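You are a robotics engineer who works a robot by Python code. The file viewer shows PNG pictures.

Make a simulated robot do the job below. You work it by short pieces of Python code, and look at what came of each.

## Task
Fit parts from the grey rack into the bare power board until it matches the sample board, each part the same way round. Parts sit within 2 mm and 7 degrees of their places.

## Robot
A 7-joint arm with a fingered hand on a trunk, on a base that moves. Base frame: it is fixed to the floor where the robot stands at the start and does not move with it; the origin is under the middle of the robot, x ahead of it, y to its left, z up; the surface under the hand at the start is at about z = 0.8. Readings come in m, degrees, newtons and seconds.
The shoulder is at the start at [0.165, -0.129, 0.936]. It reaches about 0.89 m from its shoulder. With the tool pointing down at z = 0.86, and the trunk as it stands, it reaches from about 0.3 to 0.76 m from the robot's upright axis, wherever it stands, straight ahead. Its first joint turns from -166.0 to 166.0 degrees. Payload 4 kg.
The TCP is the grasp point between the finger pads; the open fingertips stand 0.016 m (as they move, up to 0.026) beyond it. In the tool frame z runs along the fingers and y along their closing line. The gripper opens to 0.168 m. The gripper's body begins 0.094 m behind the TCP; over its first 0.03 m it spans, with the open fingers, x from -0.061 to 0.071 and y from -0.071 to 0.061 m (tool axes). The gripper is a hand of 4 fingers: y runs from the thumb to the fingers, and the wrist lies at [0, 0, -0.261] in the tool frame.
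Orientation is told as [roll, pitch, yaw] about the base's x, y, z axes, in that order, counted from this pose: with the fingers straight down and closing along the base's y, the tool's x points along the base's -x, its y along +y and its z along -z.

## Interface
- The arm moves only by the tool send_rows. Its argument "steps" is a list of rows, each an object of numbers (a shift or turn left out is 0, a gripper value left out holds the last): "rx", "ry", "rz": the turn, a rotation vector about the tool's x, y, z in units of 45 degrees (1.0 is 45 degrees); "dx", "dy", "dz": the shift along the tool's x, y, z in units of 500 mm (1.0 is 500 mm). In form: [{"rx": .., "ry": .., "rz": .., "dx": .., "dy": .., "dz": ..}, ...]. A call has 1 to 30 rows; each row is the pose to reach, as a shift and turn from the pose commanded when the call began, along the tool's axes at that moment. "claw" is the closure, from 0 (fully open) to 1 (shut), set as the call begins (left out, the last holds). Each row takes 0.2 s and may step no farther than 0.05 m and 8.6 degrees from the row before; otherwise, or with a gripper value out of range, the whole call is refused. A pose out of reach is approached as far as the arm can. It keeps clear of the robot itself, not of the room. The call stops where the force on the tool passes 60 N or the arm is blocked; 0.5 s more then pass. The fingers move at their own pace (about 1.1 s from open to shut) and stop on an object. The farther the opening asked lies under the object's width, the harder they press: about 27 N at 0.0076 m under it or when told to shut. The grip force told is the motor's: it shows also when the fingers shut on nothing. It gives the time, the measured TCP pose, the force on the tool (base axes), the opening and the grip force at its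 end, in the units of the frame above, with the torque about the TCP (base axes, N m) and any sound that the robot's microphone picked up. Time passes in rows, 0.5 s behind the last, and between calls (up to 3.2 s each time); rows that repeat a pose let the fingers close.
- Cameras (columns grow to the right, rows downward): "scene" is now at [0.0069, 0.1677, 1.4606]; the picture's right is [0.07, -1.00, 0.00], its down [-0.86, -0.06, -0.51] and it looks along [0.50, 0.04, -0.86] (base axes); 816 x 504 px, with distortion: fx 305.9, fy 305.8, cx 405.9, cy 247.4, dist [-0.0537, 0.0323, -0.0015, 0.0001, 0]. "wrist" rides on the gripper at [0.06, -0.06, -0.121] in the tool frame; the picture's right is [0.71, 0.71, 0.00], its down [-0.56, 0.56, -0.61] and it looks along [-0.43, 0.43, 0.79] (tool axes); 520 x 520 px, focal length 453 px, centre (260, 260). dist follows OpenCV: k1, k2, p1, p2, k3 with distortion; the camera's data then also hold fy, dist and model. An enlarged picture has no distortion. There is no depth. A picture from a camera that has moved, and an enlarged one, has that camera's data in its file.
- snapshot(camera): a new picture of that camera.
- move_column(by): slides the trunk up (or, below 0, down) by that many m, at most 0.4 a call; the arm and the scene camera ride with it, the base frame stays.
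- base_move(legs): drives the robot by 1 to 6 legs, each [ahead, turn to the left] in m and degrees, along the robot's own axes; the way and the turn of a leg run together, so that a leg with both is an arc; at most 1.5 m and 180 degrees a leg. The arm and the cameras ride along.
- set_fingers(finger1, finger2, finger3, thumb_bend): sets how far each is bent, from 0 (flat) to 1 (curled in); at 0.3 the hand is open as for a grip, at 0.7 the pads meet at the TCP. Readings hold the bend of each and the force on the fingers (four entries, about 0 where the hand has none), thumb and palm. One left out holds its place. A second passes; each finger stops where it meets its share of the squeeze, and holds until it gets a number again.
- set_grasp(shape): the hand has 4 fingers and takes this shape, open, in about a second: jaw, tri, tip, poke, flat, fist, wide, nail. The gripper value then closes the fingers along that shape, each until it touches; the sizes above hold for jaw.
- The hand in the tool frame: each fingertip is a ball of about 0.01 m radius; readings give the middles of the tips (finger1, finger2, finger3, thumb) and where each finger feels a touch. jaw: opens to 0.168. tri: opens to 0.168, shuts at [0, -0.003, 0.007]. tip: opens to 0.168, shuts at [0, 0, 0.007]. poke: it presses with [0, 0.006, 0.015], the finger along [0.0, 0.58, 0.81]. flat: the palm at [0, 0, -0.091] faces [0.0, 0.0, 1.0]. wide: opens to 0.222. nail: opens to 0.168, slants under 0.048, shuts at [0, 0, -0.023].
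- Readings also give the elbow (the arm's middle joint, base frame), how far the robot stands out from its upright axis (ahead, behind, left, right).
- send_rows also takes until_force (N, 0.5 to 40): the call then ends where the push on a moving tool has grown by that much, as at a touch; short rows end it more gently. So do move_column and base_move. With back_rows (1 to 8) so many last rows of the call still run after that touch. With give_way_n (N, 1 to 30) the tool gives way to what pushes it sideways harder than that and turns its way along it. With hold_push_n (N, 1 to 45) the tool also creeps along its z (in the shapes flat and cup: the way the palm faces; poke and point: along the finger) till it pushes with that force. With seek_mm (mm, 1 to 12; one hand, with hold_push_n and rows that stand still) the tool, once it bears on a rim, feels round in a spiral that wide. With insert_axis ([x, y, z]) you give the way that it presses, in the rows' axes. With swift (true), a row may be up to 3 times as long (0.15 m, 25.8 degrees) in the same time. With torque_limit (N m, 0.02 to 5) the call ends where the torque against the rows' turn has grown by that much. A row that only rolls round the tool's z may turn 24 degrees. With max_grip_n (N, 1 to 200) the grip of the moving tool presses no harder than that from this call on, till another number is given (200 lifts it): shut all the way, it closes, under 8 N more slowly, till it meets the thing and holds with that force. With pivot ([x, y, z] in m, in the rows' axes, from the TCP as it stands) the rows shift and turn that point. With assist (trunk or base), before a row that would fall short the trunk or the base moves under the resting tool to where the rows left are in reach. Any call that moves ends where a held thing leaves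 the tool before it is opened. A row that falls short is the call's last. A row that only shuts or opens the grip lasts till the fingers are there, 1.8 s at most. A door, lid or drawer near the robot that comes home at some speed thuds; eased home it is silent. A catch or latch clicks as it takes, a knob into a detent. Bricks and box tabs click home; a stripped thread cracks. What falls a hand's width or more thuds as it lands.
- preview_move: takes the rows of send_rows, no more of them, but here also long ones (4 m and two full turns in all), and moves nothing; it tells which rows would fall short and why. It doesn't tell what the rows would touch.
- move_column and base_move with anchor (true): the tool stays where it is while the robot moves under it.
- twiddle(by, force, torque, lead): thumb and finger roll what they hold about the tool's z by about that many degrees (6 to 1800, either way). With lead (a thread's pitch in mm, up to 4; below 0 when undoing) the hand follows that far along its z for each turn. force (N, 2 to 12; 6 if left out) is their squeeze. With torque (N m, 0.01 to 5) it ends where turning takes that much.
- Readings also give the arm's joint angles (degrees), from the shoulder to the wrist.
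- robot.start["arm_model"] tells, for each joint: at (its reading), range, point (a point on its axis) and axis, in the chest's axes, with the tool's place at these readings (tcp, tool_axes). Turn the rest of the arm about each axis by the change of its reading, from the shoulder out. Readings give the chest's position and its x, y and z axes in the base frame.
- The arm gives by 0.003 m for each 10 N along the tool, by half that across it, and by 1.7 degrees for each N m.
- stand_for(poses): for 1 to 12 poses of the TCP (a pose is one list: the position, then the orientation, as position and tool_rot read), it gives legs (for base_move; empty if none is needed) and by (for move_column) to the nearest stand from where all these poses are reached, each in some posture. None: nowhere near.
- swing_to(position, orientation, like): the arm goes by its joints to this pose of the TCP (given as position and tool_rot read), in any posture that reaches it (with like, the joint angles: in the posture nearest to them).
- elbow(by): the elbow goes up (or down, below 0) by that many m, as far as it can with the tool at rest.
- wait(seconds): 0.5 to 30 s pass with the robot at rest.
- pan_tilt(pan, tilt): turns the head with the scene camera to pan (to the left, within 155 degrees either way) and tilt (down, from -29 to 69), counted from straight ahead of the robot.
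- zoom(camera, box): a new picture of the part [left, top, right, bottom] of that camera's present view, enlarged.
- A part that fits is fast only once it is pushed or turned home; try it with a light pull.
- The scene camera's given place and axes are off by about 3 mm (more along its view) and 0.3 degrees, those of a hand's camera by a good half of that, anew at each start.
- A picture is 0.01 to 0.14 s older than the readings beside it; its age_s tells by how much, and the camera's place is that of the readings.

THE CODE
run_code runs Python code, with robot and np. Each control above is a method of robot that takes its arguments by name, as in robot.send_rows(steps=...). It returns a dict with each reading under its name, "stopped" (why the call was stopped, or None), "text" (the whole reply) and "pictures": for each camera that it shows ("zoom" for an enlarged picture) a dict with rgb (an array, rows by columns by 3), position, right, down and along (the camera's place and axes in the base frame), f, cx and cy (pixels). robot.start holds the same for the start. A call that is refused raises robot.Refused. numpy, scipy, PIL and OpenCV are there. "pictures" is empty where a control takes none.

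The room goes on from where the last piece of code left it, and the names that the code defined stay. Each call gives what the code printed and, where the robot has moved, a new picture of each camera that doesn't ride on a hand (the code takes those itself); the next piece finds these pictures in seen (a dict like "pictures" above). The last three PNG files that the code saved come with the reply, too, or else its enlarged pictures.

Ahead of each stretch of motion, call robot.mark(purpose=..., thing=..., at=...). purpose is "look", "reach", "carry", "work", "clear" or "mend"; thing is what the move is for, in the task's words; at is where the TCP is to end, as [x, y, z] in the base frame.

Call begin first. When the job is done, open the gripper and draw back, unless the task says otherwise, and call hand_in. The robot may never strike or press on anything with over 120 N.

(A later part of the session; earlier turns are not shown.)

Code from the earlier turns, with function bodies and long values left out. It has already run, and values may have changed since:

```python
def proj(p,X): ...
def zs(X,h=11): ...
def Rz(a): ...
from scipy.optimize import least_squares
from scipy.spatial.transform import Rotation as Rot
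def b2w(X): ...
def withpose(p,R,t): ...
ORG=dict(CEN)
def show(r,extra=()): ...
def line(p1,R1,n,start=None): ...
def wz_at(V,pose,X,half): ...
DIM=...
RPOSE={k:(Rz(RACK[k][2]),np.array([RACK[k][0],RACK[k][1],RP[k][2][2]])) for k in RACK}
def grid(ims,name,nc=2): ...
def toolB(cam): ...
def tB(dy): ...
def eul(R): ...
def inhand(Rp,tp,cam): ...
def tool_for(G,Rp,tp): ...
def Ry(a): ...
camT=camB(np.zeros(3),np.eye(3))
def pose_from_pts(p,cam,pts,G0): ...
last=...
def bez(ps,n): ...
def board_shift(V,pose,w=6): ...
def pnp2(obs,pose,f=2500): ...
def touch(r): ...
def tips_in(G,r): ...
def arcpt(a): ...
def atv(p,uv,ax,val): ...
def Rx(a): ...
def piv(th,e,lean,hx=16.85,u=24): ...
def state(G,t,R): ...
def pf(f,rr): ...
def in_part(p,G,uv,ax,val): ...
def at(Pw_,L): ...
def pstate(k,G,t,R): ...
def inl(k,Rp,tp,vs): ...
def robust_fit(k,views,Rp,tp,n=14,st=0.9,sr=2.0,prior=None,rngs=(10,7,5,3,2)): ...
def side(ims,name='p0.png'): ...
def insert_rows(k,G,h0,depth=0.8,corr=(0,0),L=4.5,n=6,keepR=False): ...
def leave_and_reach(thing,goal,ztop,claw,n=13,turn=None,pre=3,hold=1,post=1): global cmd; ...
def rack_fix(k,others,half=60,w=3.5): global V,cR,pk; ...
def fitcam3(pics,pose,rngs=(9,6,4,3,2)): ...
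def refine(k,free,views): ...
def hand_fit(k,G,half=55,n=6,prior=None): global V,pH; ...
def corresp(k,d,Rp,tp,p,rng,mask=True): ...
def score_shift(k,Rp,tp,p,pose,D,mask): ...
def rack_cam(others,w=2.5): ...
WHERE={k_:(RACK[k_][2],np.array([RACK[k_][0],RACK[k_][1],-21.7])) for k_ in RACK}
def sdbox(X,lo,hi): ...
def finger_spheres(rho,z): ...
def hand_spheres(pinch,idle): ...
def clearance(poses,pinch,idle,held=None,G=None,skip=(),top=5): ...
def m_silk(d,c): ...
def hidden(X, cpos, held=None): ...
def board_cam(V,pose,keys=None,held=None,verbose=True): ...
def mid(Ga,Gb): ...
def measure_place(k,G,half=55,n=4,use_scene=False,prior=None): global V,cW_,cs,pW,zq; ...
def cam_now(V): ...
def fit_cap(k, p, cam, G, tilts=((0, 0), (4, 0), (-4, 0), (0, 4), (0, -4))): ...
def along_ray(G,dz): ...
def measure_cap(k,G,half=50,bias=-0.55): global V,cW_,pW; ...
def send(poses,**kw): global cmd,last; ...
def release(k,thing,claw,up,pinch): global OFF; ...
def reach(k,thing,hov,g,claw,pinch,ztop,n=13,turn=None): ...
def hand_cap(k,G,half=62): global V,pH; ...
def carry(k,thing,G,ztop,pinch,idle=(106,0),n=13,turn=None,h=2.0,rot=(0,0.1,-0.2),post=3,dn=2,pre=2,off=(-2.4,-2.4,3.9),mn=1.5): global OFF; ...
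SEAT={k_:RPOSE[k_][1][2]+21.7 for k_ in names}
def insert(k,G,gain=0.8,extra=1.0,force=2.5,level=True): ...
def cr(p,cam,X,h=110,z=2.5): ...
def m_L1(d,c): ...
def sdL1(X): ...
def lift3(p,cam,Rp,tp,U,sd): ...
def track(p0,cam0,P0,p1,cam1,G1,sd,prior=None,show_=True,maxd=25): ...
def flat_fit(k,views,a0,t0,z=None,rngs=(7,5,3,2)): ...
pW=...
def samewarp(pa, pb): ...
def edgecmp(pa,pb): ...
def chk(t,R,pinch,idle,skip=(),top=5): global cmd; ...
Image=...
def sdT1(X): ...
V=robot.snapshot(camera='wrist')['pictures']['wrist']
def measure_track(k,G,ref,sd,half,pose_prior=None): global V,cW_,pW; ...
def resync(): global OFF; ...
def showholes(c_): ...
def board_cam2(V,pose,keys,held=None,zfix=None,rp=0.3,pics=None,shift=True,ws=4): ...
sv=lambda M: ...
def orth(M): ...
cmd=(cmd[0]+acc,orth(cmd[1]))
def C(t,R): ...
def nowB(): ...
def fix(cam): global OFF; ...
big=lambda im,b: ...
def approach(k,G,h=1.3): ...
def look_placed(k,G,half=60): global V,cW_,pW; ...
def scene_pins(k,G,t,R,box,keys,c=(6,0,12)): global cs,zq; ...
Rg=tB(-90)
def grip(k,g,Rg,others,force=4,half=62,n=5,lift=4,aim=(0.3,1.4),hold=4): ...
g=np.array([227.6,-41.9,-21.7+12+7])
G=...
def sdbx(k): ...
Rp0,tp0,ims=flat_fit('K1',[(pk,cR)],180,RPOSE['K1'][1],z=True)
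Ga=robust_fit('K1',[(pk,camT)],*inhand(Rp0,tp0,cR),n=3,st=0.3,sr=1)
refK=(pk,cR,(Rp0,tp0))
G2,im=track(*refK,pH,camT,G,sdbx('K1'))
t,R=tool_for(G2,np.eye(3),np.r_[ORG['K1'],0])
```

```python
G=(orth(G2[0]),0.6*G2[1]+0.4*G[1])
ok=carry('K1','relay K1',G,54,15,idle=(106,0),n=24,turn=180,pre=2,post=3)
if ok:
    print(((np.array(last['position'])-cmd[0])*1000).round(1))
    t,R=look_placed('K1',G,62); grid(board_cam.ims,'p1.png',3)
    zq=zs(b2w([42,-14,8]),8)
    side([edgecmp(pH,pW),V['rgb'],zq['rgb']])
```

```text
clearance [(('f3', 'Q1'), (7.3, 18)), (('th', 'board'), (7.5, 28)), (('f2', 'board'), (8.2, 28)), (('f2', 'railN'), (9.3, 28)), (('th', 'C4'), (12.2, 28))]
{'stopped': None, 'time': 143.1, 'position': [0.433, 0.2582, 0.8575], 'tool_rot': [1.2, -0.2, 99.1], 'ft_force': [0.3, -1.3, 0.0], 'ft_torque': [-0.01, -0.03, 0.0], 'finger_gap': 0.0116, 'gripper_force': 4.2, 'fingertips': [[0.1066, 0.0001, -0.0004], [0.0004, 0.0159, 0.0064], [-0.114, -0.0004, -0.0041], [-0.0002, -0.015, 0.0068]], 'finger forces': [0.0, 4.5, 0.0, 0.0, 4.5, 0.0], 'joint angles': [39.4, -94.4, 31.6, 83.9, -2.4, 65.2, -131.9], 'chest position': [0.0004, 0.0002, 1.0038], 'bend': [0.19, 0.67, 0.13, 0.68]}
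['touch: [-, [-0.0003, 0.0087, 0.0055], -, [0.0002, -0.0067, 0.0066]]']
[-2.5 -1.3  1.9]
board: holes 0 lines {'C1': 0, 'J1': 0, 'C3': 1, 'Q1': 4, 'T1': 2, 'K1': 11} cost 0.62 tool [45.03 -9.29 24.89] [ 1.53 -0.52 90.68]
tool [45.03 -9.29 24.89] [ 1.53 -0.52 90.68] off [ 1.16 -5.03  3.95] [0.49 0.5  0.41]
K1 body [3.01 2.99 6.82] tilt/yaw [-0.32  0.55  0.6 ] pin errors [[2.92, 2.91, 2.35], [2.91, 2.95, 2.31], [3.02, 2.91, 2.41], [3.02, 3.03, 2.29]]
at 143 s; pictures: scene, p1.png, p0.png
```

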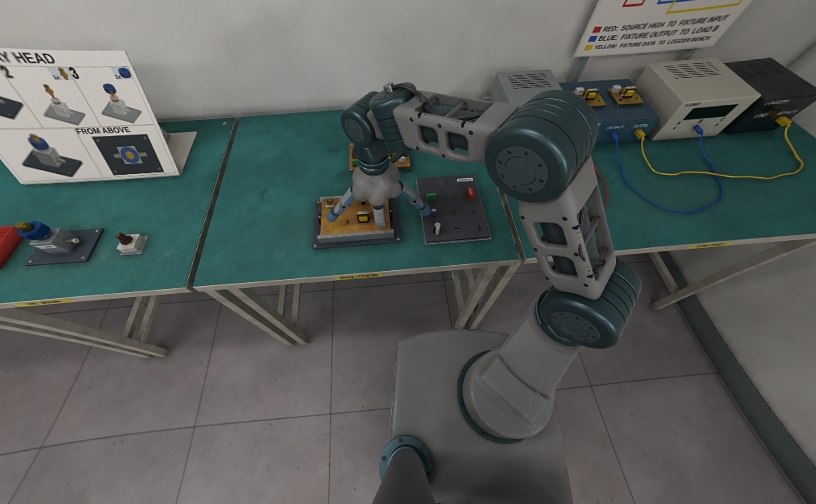

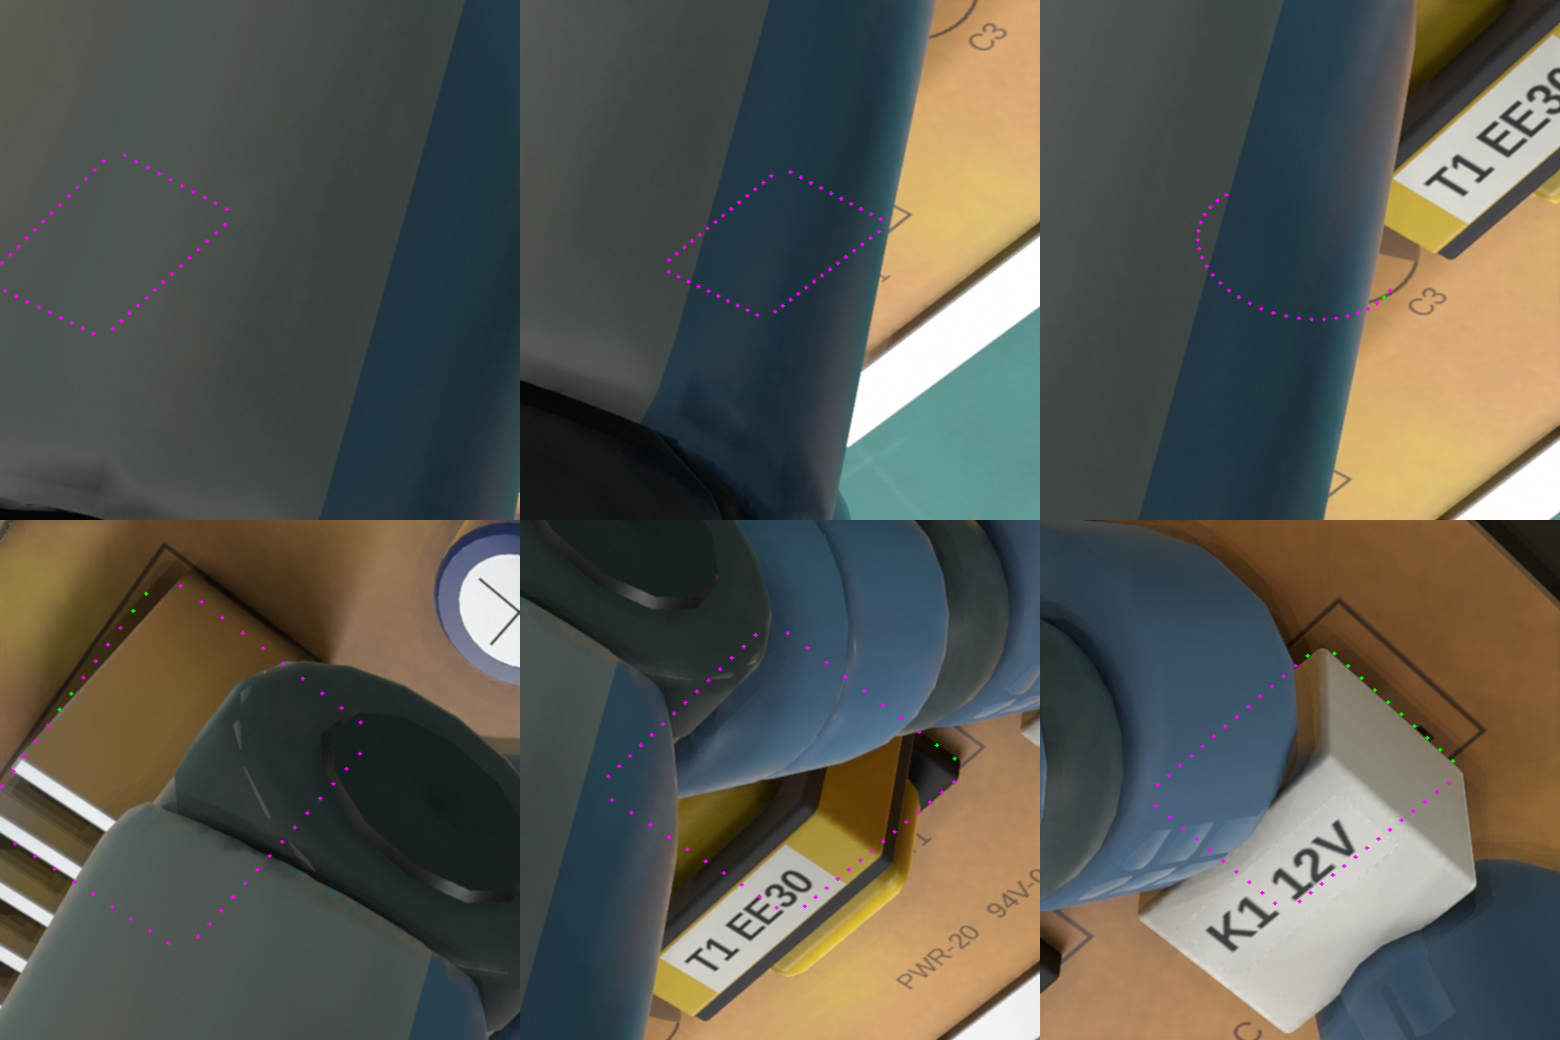

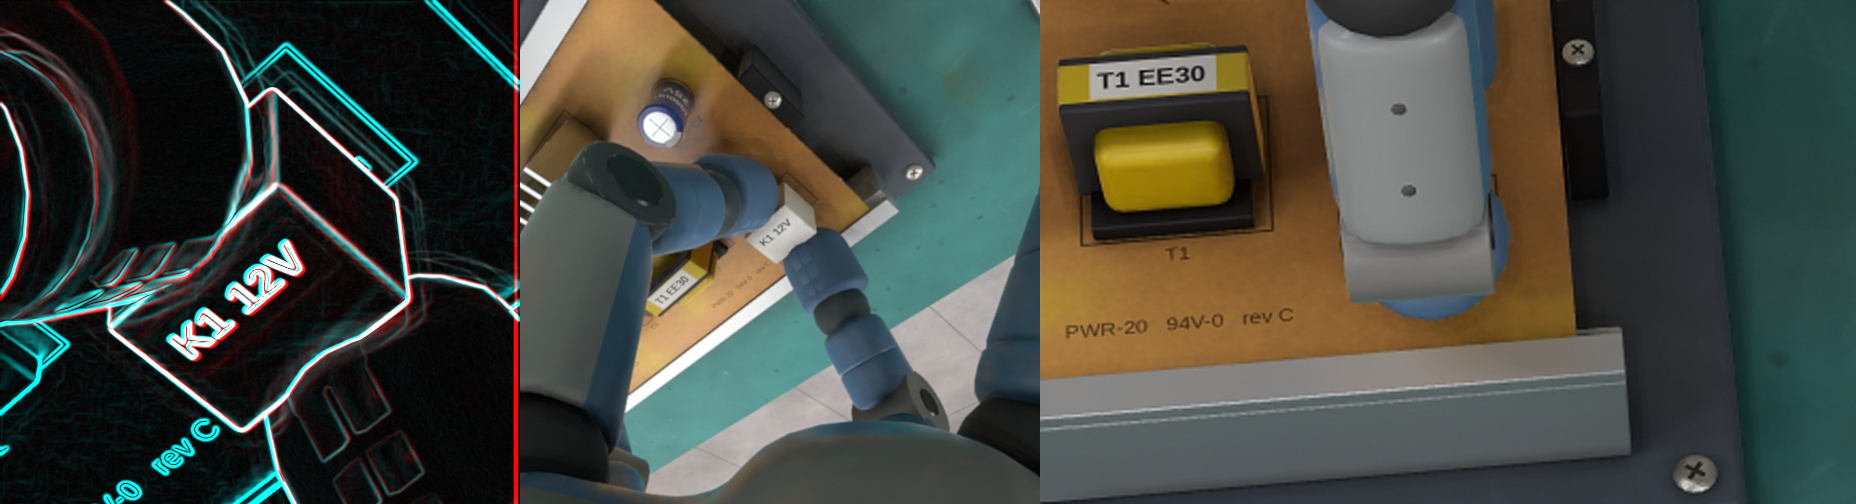

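```python
OFF=(np.array([-2.6,-1.9,4.4])/1000,Rot.from_rotvec(np.radians([0,0.1,-0.2])).as_matrix())
t,R=nowB()
cW_=board_cam2(V,cam_now(V),['J1','C3','Q1','T1','K1','C4'],held=('K1',R@G[0],t+R@G[1]),shift=False); t,R=fix(cW_)
grid(board_cam.ims,'p1.png',3)
G2,im=track(pH,camT,G,pW,camT,G,sdbx('K1')); print((G2[1]-G[1]).round(2),np.degrees(Rot.from_matrix(G2[0]@G[0].T).as_rotvec()).round(2)); pstate('K1',G2,t,R); showholes(cW_)
```

```text
board: holes 0 lines {'J1': 1, 'C3': 2, 'Q1': 8, 'T1': 0, 'K1': 9, 'C4': 1} cost 0.97 tool [ 40.68 -14.21  22.77] [-0.48  0.1  89.24]
tool [ 40.68 -14.21  22.77] [-0.48  0.1  89.24] off [-4.4  -1.52  1.83] [ 0.19 -1.58 -1.03]
n 26 median err 0.05
[-0.02 -0.07 -0.11] [-0.93  0.04  0.02]
K1 body [-1.2  -1.23  4.77] tilt/yaw [ 0.76 -0.12 -0.85] pin errors [[-1.12, -1.09, 0.32], [-1.12, -1.15, 0.33], [-1.27, -1.08, 0.19], [-1.27, -1.26, 0.21]]
at 143 s; pictures: p1.png, p0.png
```

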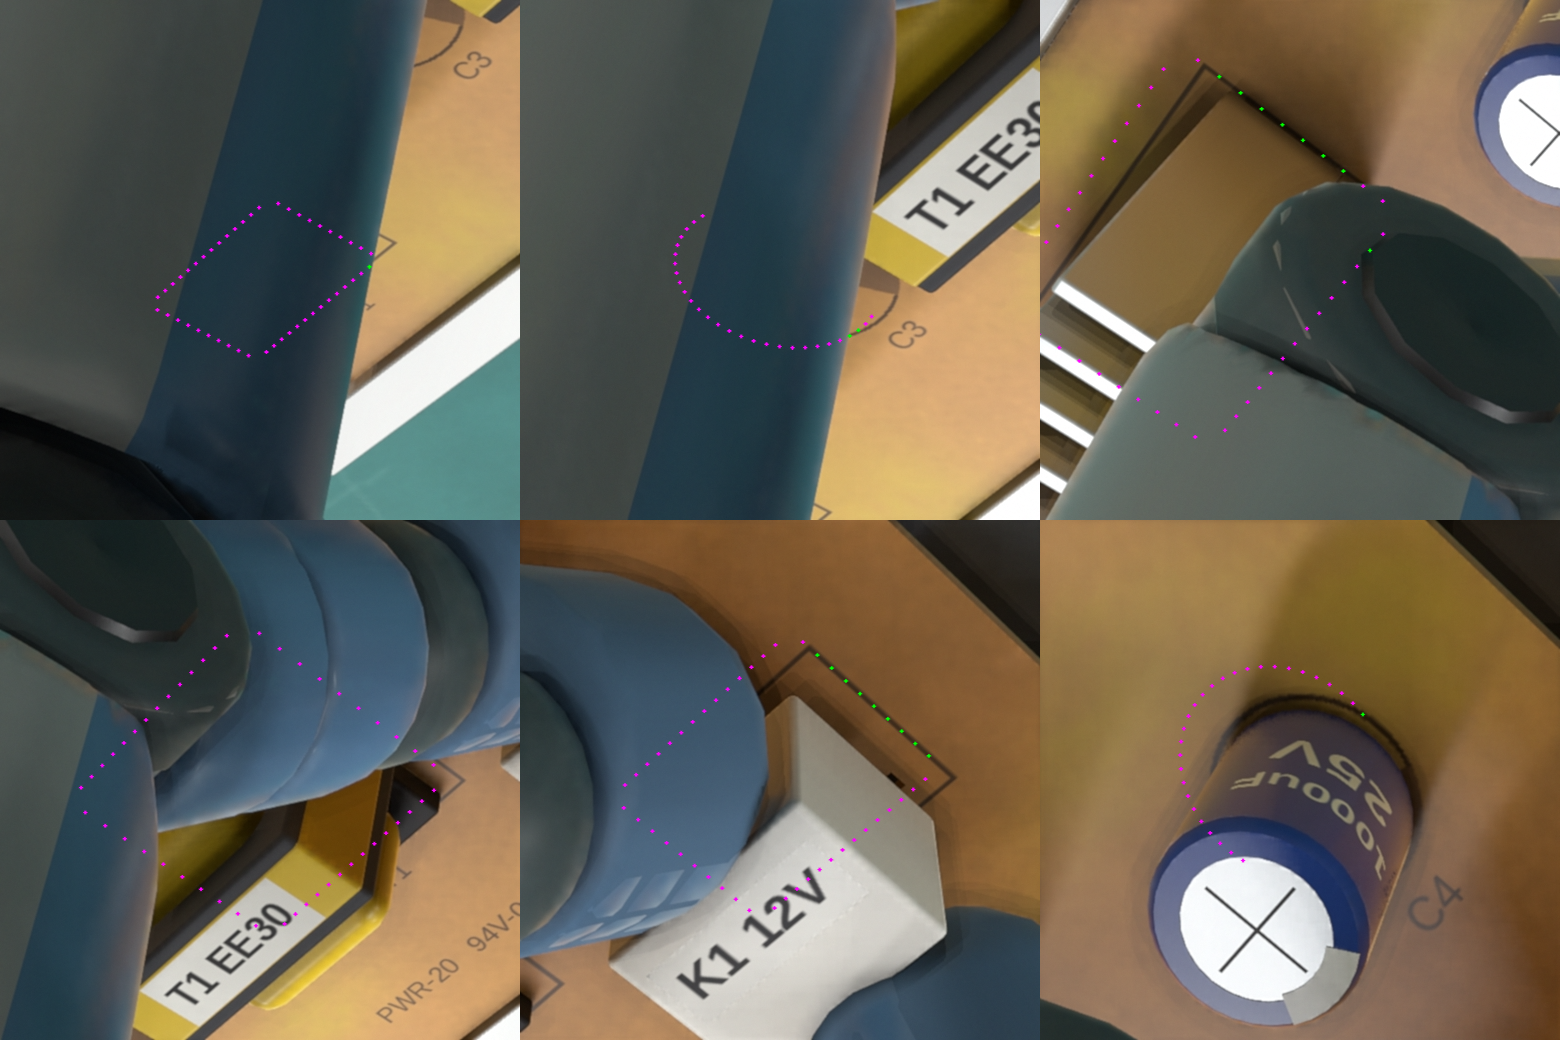

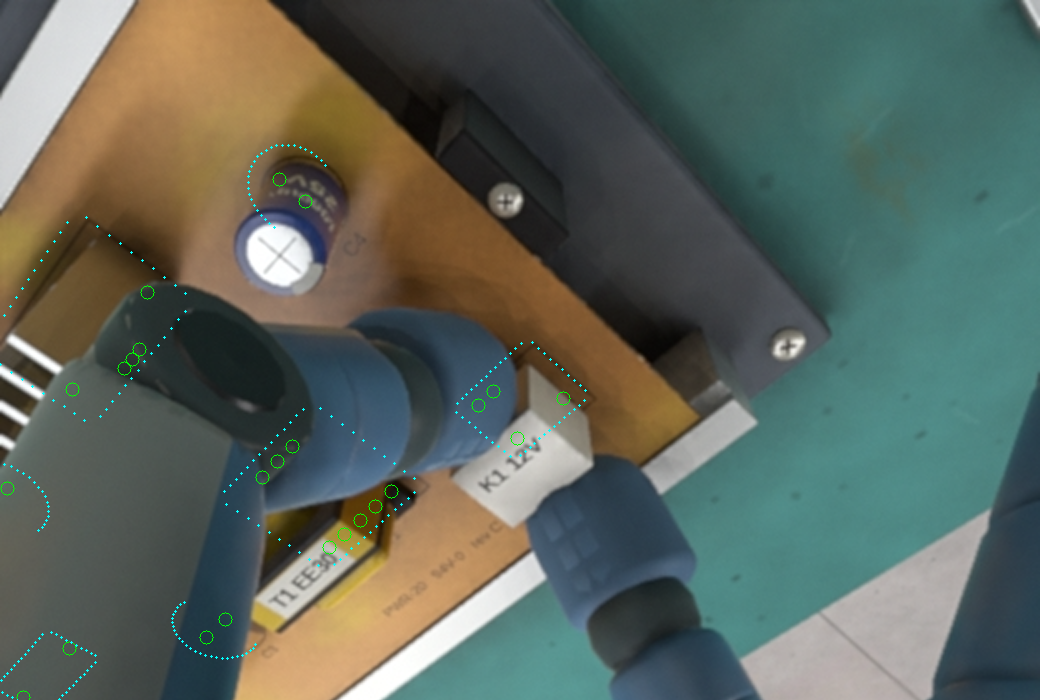

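```python
P_=board_cam2.pics
def corner(k,sx,sy): return np.r_[ORG[k],0]+[sx*DIM['s'+k]['a'],sy*DIM['s'+k]['b'],0]
def seed_cam(obs,c0):
    R0_,t0=c0; piv=t0+R0_[:,2]*165
    def un(x):
        dR=Rot.from_rotvec(x[:3]).as_matrix(); return dR@R0_,piv+dR@(t0-piv)+x[3:]
    s=least_squares(lambda x:np.concatenate([proj(withpose(p,*un(x)),X)-u for p,X,u in obs]+[np.degrees(x[:3])/0.3]),np.zeros(6),x_scale=[1e-3]*3+[.1]*3)
    t,R=toolB(un(s.x)); print('seed',s.fun.round(1),t.round(2),eul(R).round(2)); return un(s.x)
obs=[(P_['J1'],corner('J1',1,-1),(396,243)),(P_['Q1'],corner('Q1',1,1),(163,66)),(P_['T1'],corner('T1',1,-1),(463,260)),(P_['K1'],corner('K1',1,1),(290,127)),(P_['K1'],corner('K1',1,-1),(435,257))]
OFF=(np.array([-2.6,-1.9,4.4])/1000,Rot.from_rotvec(np.radians([0,0.1,-0.2])).as_matrix()); print(nowB()[0])
c0=seed_cam(obs,cam_now(V)); t,R=toolB(c0)
cW_=board_cam2(V,c0,None,held=('K1',R@G2[0],t+R@G2[1]),shift=False,pics=P_); t,R=fix(cW_)
grid(board_cam.ims,'p1.png',3); pstate('K1',G2,t,R)
```

```text
[ 41.3427 -12.4994  25.3396]
seed [-0.2  0.2  0.1 -0.2  0.6 -0.  -0.1  0.  -0.3  0.1 -0.8  0.8 -1.2] [ 41.42 -10.9   24.83] [ 1.44 -0.21 89.73]
board: holes 0 lines {'J1': 5, 'C3': 6, 'Q1': 20, 'T1': 1, 'K1': 15, 'C4': 9} cost 0.73 tool [ 41.54 -10.87  24.95] [ 1.32 -0.2  89.77]
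tool [ 41.54 -10.87  24.95] [ 1.32 -0.2  89.77] off [-0.96 -1.84  4.01] [ 0.21  0.24 -0.51]
K1 body [-0.43  1.55  6.99] tilt/yaw [-1.04  0.18 -0.33] pin errors [[-0.41, 1.5, 2.41], [-0.41, 1.48, 2.4], [-0.47, 1.5, 2.6], [-0.47, 1.43, 2.56]]
at 143 s; pictures: p1.png
```

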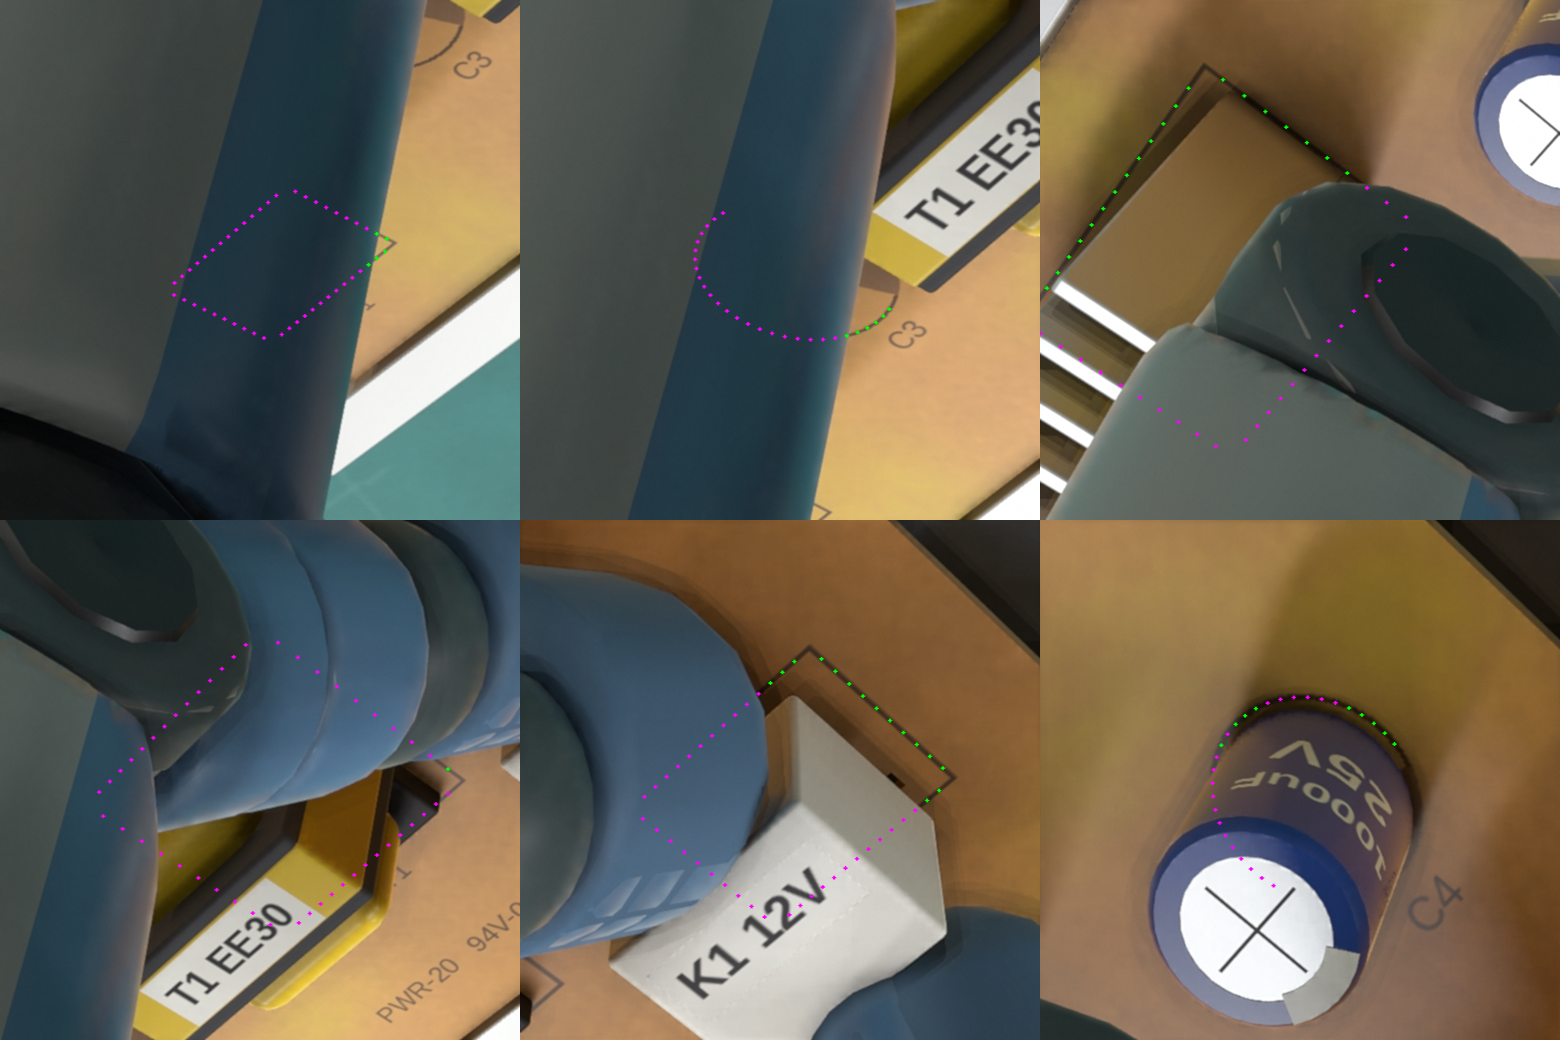

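```python
G=(orth(G2[0]),G2[1])
def look2(k,G,half,keys):
    global V,cW_,pW
    V=robot.snapshot(camera='wrist')['pictures']['wrist']; t,R=nowB()
    cW_=board_cam2(V,cam_now(V),keys,held=(k,R@G[0],t+R@G[1]),shift=False); t,R=fix(cW_)
    pW=wz_at(V,camT,G[1]+G[0][:,2]*DIM[k]['H']*0.5,half); pstate(k,G,t,R); return t,R
approach('K1',G,h=1.0)
pW0=pW; t,R=look2('K1',G,62,['J1','C3','Q1','T1','K1','C4'])
G2,im=track(pW0,camT,G,pW,camT,G,sdbx('K1')); print((G2[1]-G[1]).round(2),np.degrees(Rot.from_matrix(G2[0]@G[0].T).as_rotvec()).round(2))
side([board_cam.ims[2],board_cam.ims[4],im])
```

```text
{'stopped': None, 'time': 144.0, 'position': [0.4322, 0.2565, 0.8568], 'tool_rot': [-0.1, 0.2, 99.7], 'ft_force': [0.0, -0.4, -0.4], 'ft_torque': [0.0, 0.03, 0.0], 'finger_gap': 0.0116, 'gripper_force': 4.6, 'fingertips': [[0.1066, 0.0001, -0.0004], [0.0004, 0.0159, 0.0064], [-0.114, -0.0004, -0.0041], [-0.0002, -0.015, 0.0068]], 'finger forces': [0.1, 4.5, 0.2, 0.0, 4.5, 0.0], 'joint angles': [39.7, -95.9, 31.0, 85.0, 0.3, 64.2, -133.9], 'chest position': [0.0003, 0.0001, 1.0038]}
board: holes 0 lines {'J1': 0, 'C3': 3, 'Q1': 16, 'T1': 1, 'K1': 14, 'C4': 9} cost 0.44 tool [ 41.88 -11.97  24.53] [ 0.08  0.26 90.54]
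tool [ 41.88 -11.97  24.53] [ 0.08  0.26 90.54] off [-0.25 -1.72  4.79] [-0.03  0.01 -0.06]
K1 body [0.08 0.84 6.53] tilt/yaw [ 0.2  -0.28  0.45] pin errors [[0.06, 0.8, 2.02], [0.06, 0.84, 2.04], [0.14, 0.81, 1.99], [0.14, 0.9, 2.04]]
n 28 median err 0.05
[ 0.   -0.02 -0.02] [ 0.04 -0.03 -0.01]
at 144 s; pictures: scene, p0.png
```

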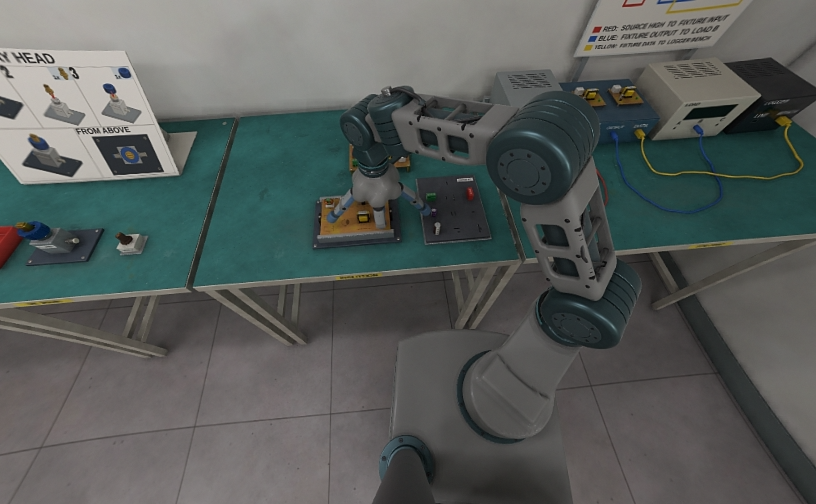

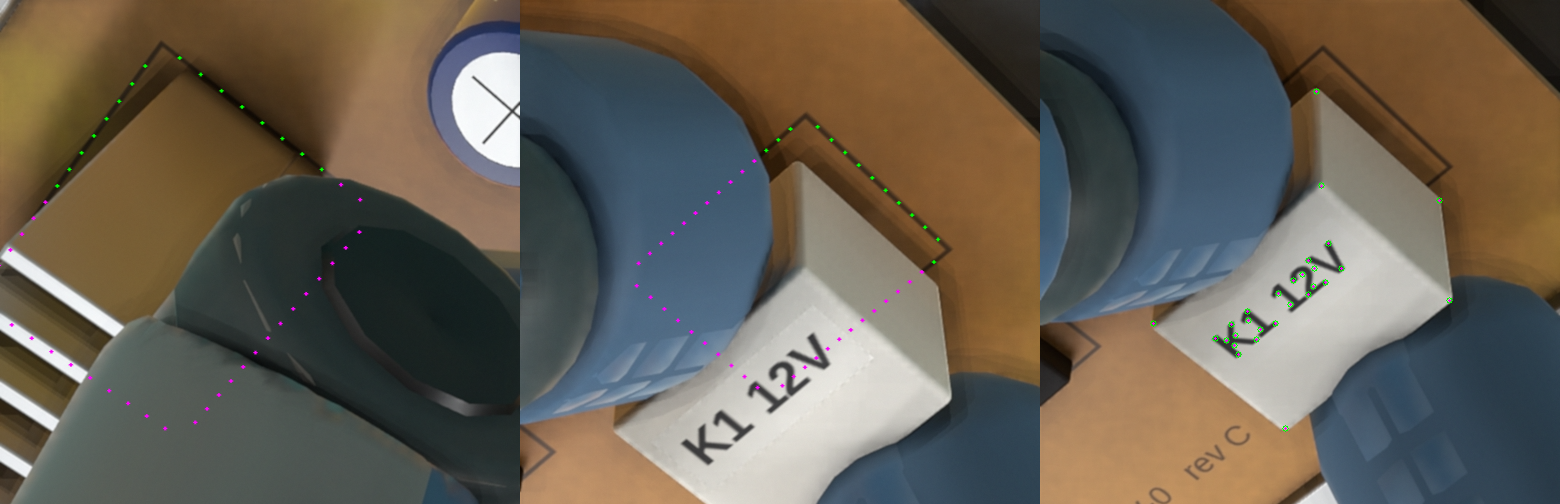

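```python
r=insert('K1',G,gain=0.85)
pW0=pW; t,R=look2('K1',G,62,['J1','C3','Q1','T1','K1','C4'])
G2,im=track(pW0,camT,G,pW,camT,G,sdbx('K1')); print((G2[1]-G[1]).round(2),np.degrees(Rot.from_matrix(G2[0]@G[0].T).as_rotvec()).round(2)); pstate('K1',G2,t,R)
side([board_cam.ims[2],board_cam.ims[4],im])
```

```text
{'stopped': None, 'time': 146.6, 'position': [0.4307, 0.2575, 0.849], 'tool_rot': [-0.1, 0.2, 99.2], 'ft_force': [-0.3, -0.2, 2.5], 'ft_torque': [-0.03, -0.01, 0.02], 'finger_gap': 0.0109, 'gripper_force': 4.2, 'fingertips': [[0.1066, 0.0001, -0.0004], [0.0004, 0.0135, 0.0062], [-0.114, -0.0004, -0.0041], [-0.0003, -0.0141, 0.0064]], 'finger forces': [0.0, 3.6, 0.1, 0.0, 3.9, 0.1], 'joint angles': [40.0, -96.2, 31.5, 85.7, 0.3, 62.9, -133.3], 'chest position': [0.0002, 0.0001, 1.0038]}
['touch: [-, [-0.0004, 0.0074, 0.0062], -, [0.0001, -0.0076, 0.0082]]']
board: holes 0 lines {'J1': 0, 'C3': 0, 'Q1': 15, 'T1': 3, 'K1': 0, 'C4': 8} cost 1.06 tool [ 42.28 -12.33  16.42] [ 0.84 -1.   90.52]
tool [ 42.28 -12.33  16.42] [ 0.84 -1.   90.52] off [ 0.09 -2.03  3.95] [0.84 0.72 0.36]
K1 body [ 0.08  0.23 -1.56] tilt/yaw [-0.57  0.98  0.42] pin errors [[-0.03, 0.14, -6.0], [-0.03, 0.17, -6.07], [0.04, 0.14, -5.91], [0.04, 0.23, -6.11]]
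n 25 median err 0.09
[-0.03 -0.04 -0.75] [-0.85  0.16 -0.04]
K1 body [ 0.06  0.28 -0.81] tilt/yaw [-1.41  0.82  0.47] pin errors [[-0.05, 0.12, -5.34], [-0.05, 0.15, -5.4], [0.04, 0.12, -5.1], [0.04, 0.22, -5.27]]
at 147 s; pictures: scene, p0.png
```

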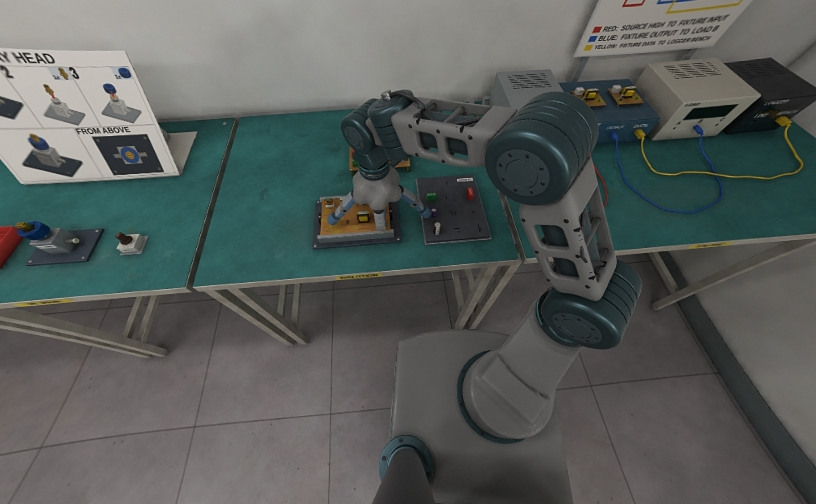

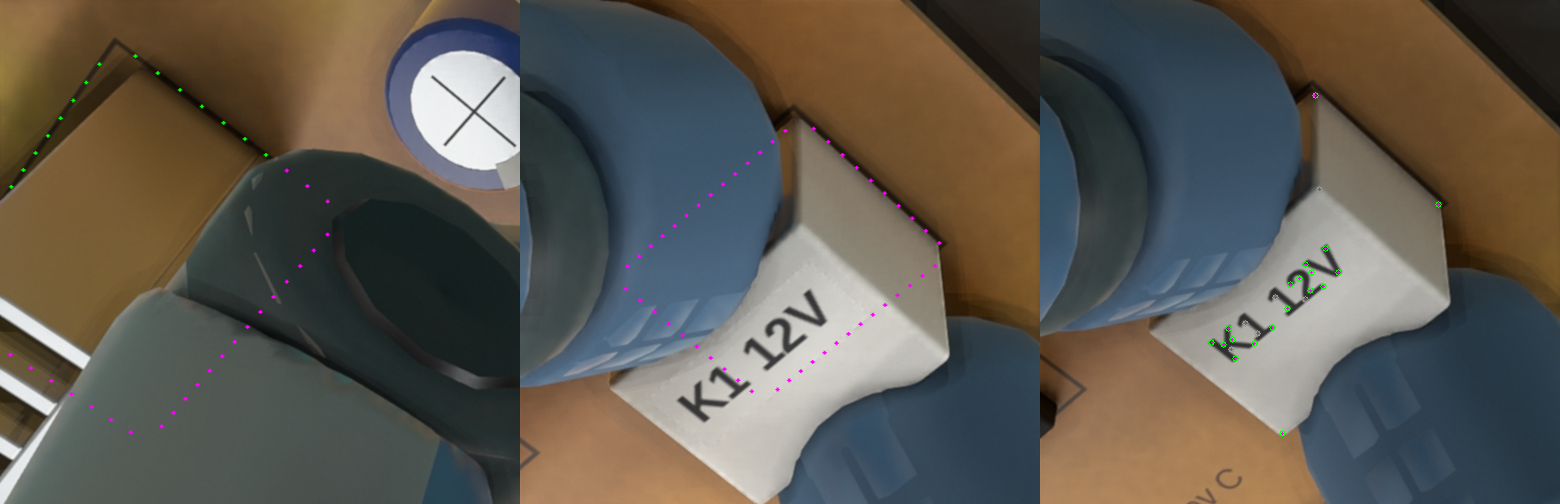

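```python
WHERE['K1']=(0,np.r_[ORG['K1'],0.])
print(tB(90).round(2))
for lean in (0,1,1.5,2):
    Rg=Ry(lean)@tB(90); gJ=np.array([176,61.8,-21.7+18])-Rg[:,2]*7-Rg@[0.3,1.4,0]
    print('lean',lean,gJ.round(1))
    for idle in ((124,-12),(119.5,-8.7),(117,-6.8),(112,-3)): chk(gJ,Rg,17,idle,skip=('J1',),top=3)
pJ=np.array([-86,-22-1.4,25.]); Rp_=Ry(-1)@tB(-90); chk(pJ,Rp_,11.5,(110,-2)); chk(pJ,Rp_,17,(124,-12))
t,R=nowB(); OFFs=OFF; chk(t,R,18.75,(124,-12),skip=('K1',))
```

```text
[[ 1. -0.  0.]
 [-0. -1.  0.]
 [ 0.  0. -1.]]
lean 0 [175.7  63.2   3.3]
clearance [(('f3', 'railF'), (3.8, 0)), (('f3', 'board'), (5.3, 0)), (('f2', 'foam'), (8.0, 0))]
clearance [(('f3', 'railF'), (1.0, 0)), (('f3', 'board'), (2.0, 0)), (('f1', 'C1'), (5.4, 0))]
clearance [(('f3', 'railF'), (-0.5, 0)), (('f3', 'board'), (0.1, 0)), (('f1', 'C1'), (2.5, 0))]
clearance [(('f3', 'board'), (-3.7, 0)), (('f1', 'C1'), (-3.1, 0)), (('f3', 'railF'), (-2.9, 0))]
lean 1 [175.8  63.2   3.3]
clearance [(('f3', 'railF'), (5.8, 0)), (('f3', 'board'), (7.5, 0)), (('f2', 'foam'), (8.0, 0))]
clearance [(('f3', 'railF'), (2.8, 0)), (('f1', 'C1'), (4.0, 0)), (('f3', 'board'), (4.1, 0))]
clearance [(('f1', 'C1'), (0.9, 0)), (('f3', 'railF'), (1.1, 0)), (('f3', 'board'), (2.1, 0))]
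clearance [(('f1', 'C1'), (-4.9, 0)), (('f3', 'railF'), (-1.8, 0)), (('f3', 'board'), (-1.7, 0))]
lean 1.5 [175.9  63.2   3.3]
clearance [(('f3', 'railF'), (6.8, 0)), (('f2', 'foam'), (8.0, 0)), (('th', 'foam'), (8.0, 0))]
clearance [(('f1', 'C1'), (3.3, 0)), (('f3', 'railF'), (3.7, 0)), (('f3', 'board'), (5.1, 0))]
clearance [(('f1', 'C1'), (0.2, 0)), (('f3', 'railF'), (2.0, 0)), (('f3', 'board'), (3.2, 0))]
clearance [(('f1', 'C1'), (-5.8, 0)), (('f3', 'railF'), (-1.1, 0)), (('f3', 'board'), (-0.8, 0))]
lean 2 [175.9  63.2   3.3]
clearance [(('f3', 'railF'), (7.8, 0)), (('f2', 'foam'), (8.0, 0)), (('th', 'foam'), (8.0, 0))]
clearance [(('f1', 'C1'), (2.7, 0)), (('f3', 'railF'), (4.6, 0)), (('f3', 'board'), (6.2, 0))]
clearance [(('f1', 'C1'), (-0.4, 0)), (('f3', 'railF'), (2.8, 0)), (('f3', 'board'), (4.2, 0))]
clearance [(('f1', 'C1'), (-6.6, 0)), (('f3', 'railF'), (-0.4, 0)), (('f3', 'board'), (0.2, 0))]
clearance [(('th', 'railN'), (5.7, 0)), (('f3', 'K1'), (5.8, 0)), (('f2', 'board'), (8.0, 0)), (('th', 'board'), (8.0, 0)), (('f3', 'T1'), (9.5, 0))]
clearance [(('th', 'railN'), (5.0, 0)), (('f2', 'board'), (8.0, 0)), (('th', 'board'), (8.0, 0)), (('f3', 'K1'), (13.5, 0)), (('f2', 'clampL'), (17.4, 0))]
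clearance [(('th', 'board'), (-0.9, 0)), (('f2', 'board'), (-0.3, 0)), (('f2', 'railN'), (0.7, 0)), (('th', 'C4'), (6.6, 0)), (('th', 'clampR'), (13.1, 0))]
at 147 s; pictures: none, as the robot has not moved
```

```python
OFF=(OFF[0],Rot.from_rotvec(np.radians([0,0.05,-0.1])).as_matrix())
release('K1','relay K1',0.884,24,18.75)
OFF=(np.array([-0.8,-2.4,4.3])/1000,OFF[1])
k='J1'; Rg=Ry(1)@tB(90); g=np.array([176,61.8,-21.7+18])-Rg[:,2]*7
if reach(k,'terminal block J1',(g+[0,1.4,24],Rg),g,0.905,17,52,n=11):
    t,R=rack_fix(k,['C3','C1'],half=65)
    zq=zs(b2w([-22,15,10]),50); Image.fromarray(zq['rgb']).save('p1.png')
```

```text
[]
released [0.1, -0.4, 0.0] 0.0199 None
clearance [(('f2', 'K1'), (10.7, 0)), (('th', 'K1'), (11.7, 0)), (('f2', 'J1'), (13.7, 12)), (('th', 'J1'), (15.2, 12)), (('f3', 'C4'), (18.5, 12))]
{'stopped': None, 'time': 151.5, 'position': [0.5286, 0.1379, 0.8595], 'tool_rot': [0.1, -1.0, 99.3], 'ft_force': [-0.3, -0.4, -0.6], 'ft_torque': [-0.01, -0.02, 0.0], 'finger_gap': 0.0154, 'gripper_force': 0.1, 'fingertips': [[0.1245, 0.0002, -0.0137], [0.0, 0.0166, 0.0067], [-0.1243, 0.0003, -0.0128], [0.0002, -0.0172, 0.0068]], 'finger forces': [0.0, 0.0, 0.0, 0.1, 0.0, 0.1], 'joint angles': [47.2, -82.3, 30.5, 85.1, -2.2, 64.0, -152.3], 'chest position': [0.0004, 0.0002, 1.0038]}
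shift [ 0.58 -0.19 -0.22] e 0.49 ['J1', 'C3']
tool [175.88  63.31  27.66] [-0.08 -1.06 89.67] off [-0.73 -2.15  4.66] [ 0.07 -0.01 -0.43]
at 152 s; pictures: scene, p0.png, p1.png
```

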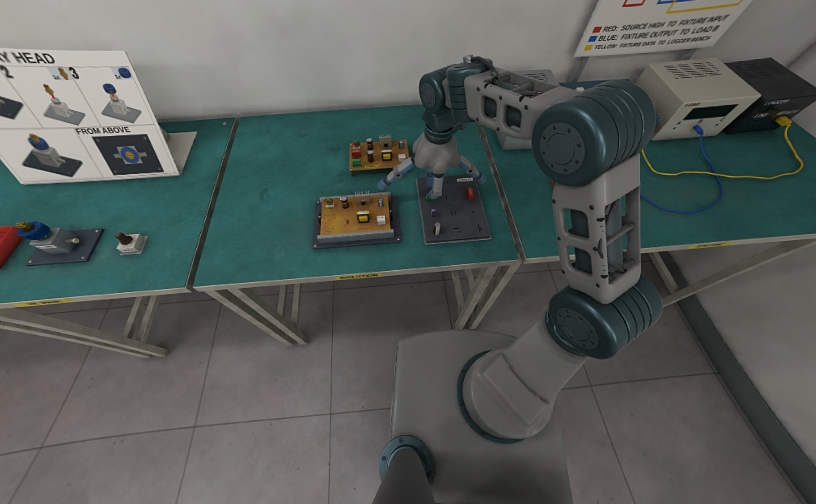

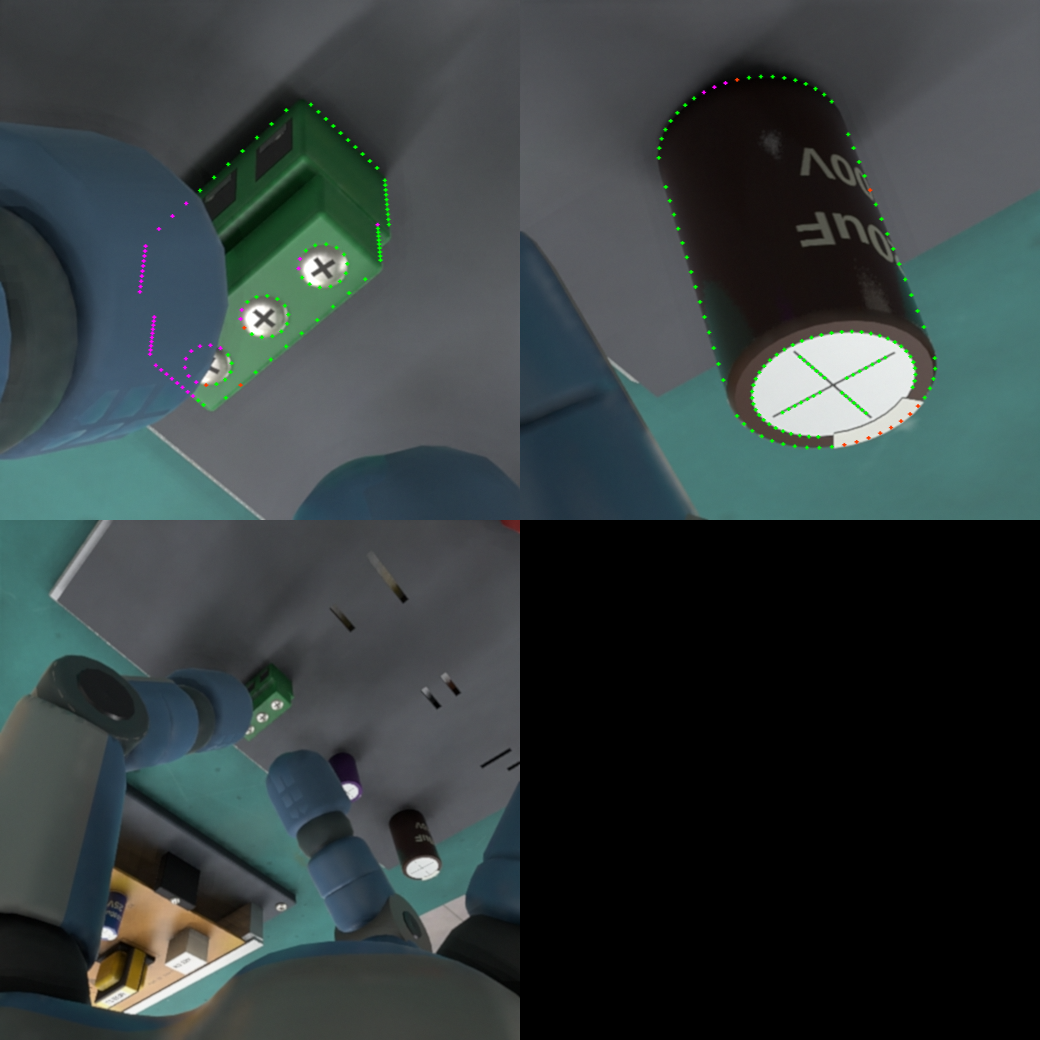

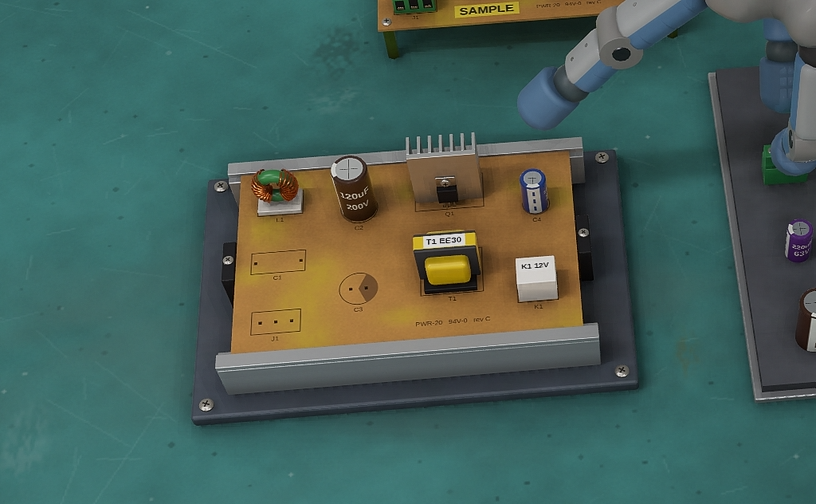

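```python
G=grip('J1',g,Rg,['C3','C1'],force=1.5,half=68,lift=8,hold=5)
if G is not None: G=hand_fit('J1',G,half=68)
```

```text
down [0.5, -0.5, 0.6] None
shift [ 0.23 -0.34  0.06] e 0.38 ['J1', 'C3']
tool [175.75  63.54   2.77] [ 0.27 -0.99 89.8 ] off [-0.4  -2.02  4.13] [ 0.02  0.25 -0.63]
off by [-0.07  0.34 -0.53]
{'stopped': None, 'time': 155.2, 'position': [0.5275, 0.136, 0.8438], 'tool_rot': [0.0, -1.0, 99.3], 'ft_force': [0.2, -0.3, 0.0], 'ft_torque': [0.02, -0.01, 0.04], 'finger_gap': 0.0084, 'gripper_force': 1.6, 'fingertips': [[0.1179, -0.0001, -0.0082], [0.0003, 0.012, 0.006], [-0.1212, -0.0002, -0.0095], [0.0, -0.0123, 0.0063]], 'finger forces': [0.0, 0.3, 0.0, 0.1, 0.3, 0.0], 'joint angles': [47.4, -82.5, 31.3, 86.2, -2.0, 62.0, -152.4], 'chest position': [-0.0001, 0.0011, 0.999], 'bend': [0.1, 0.69, 0.08, 0.68]}
['touch: [-, [0.0001, 0.0053, 0.007], -, [0.0004, -0.0043, 0.0071]]']
scores [63, 63, 62, 44, 39, 27]
in hand [ 0.54  1.46 24.59] [-0.08  0.31  0.1 ] [-2.96 -0.38  0.54] [array([-0. , 11.4, 18.1]), array([  0.4, -12.9,  18.9])]
at 155 s; pictures: scene, p1.png, p0.png
```

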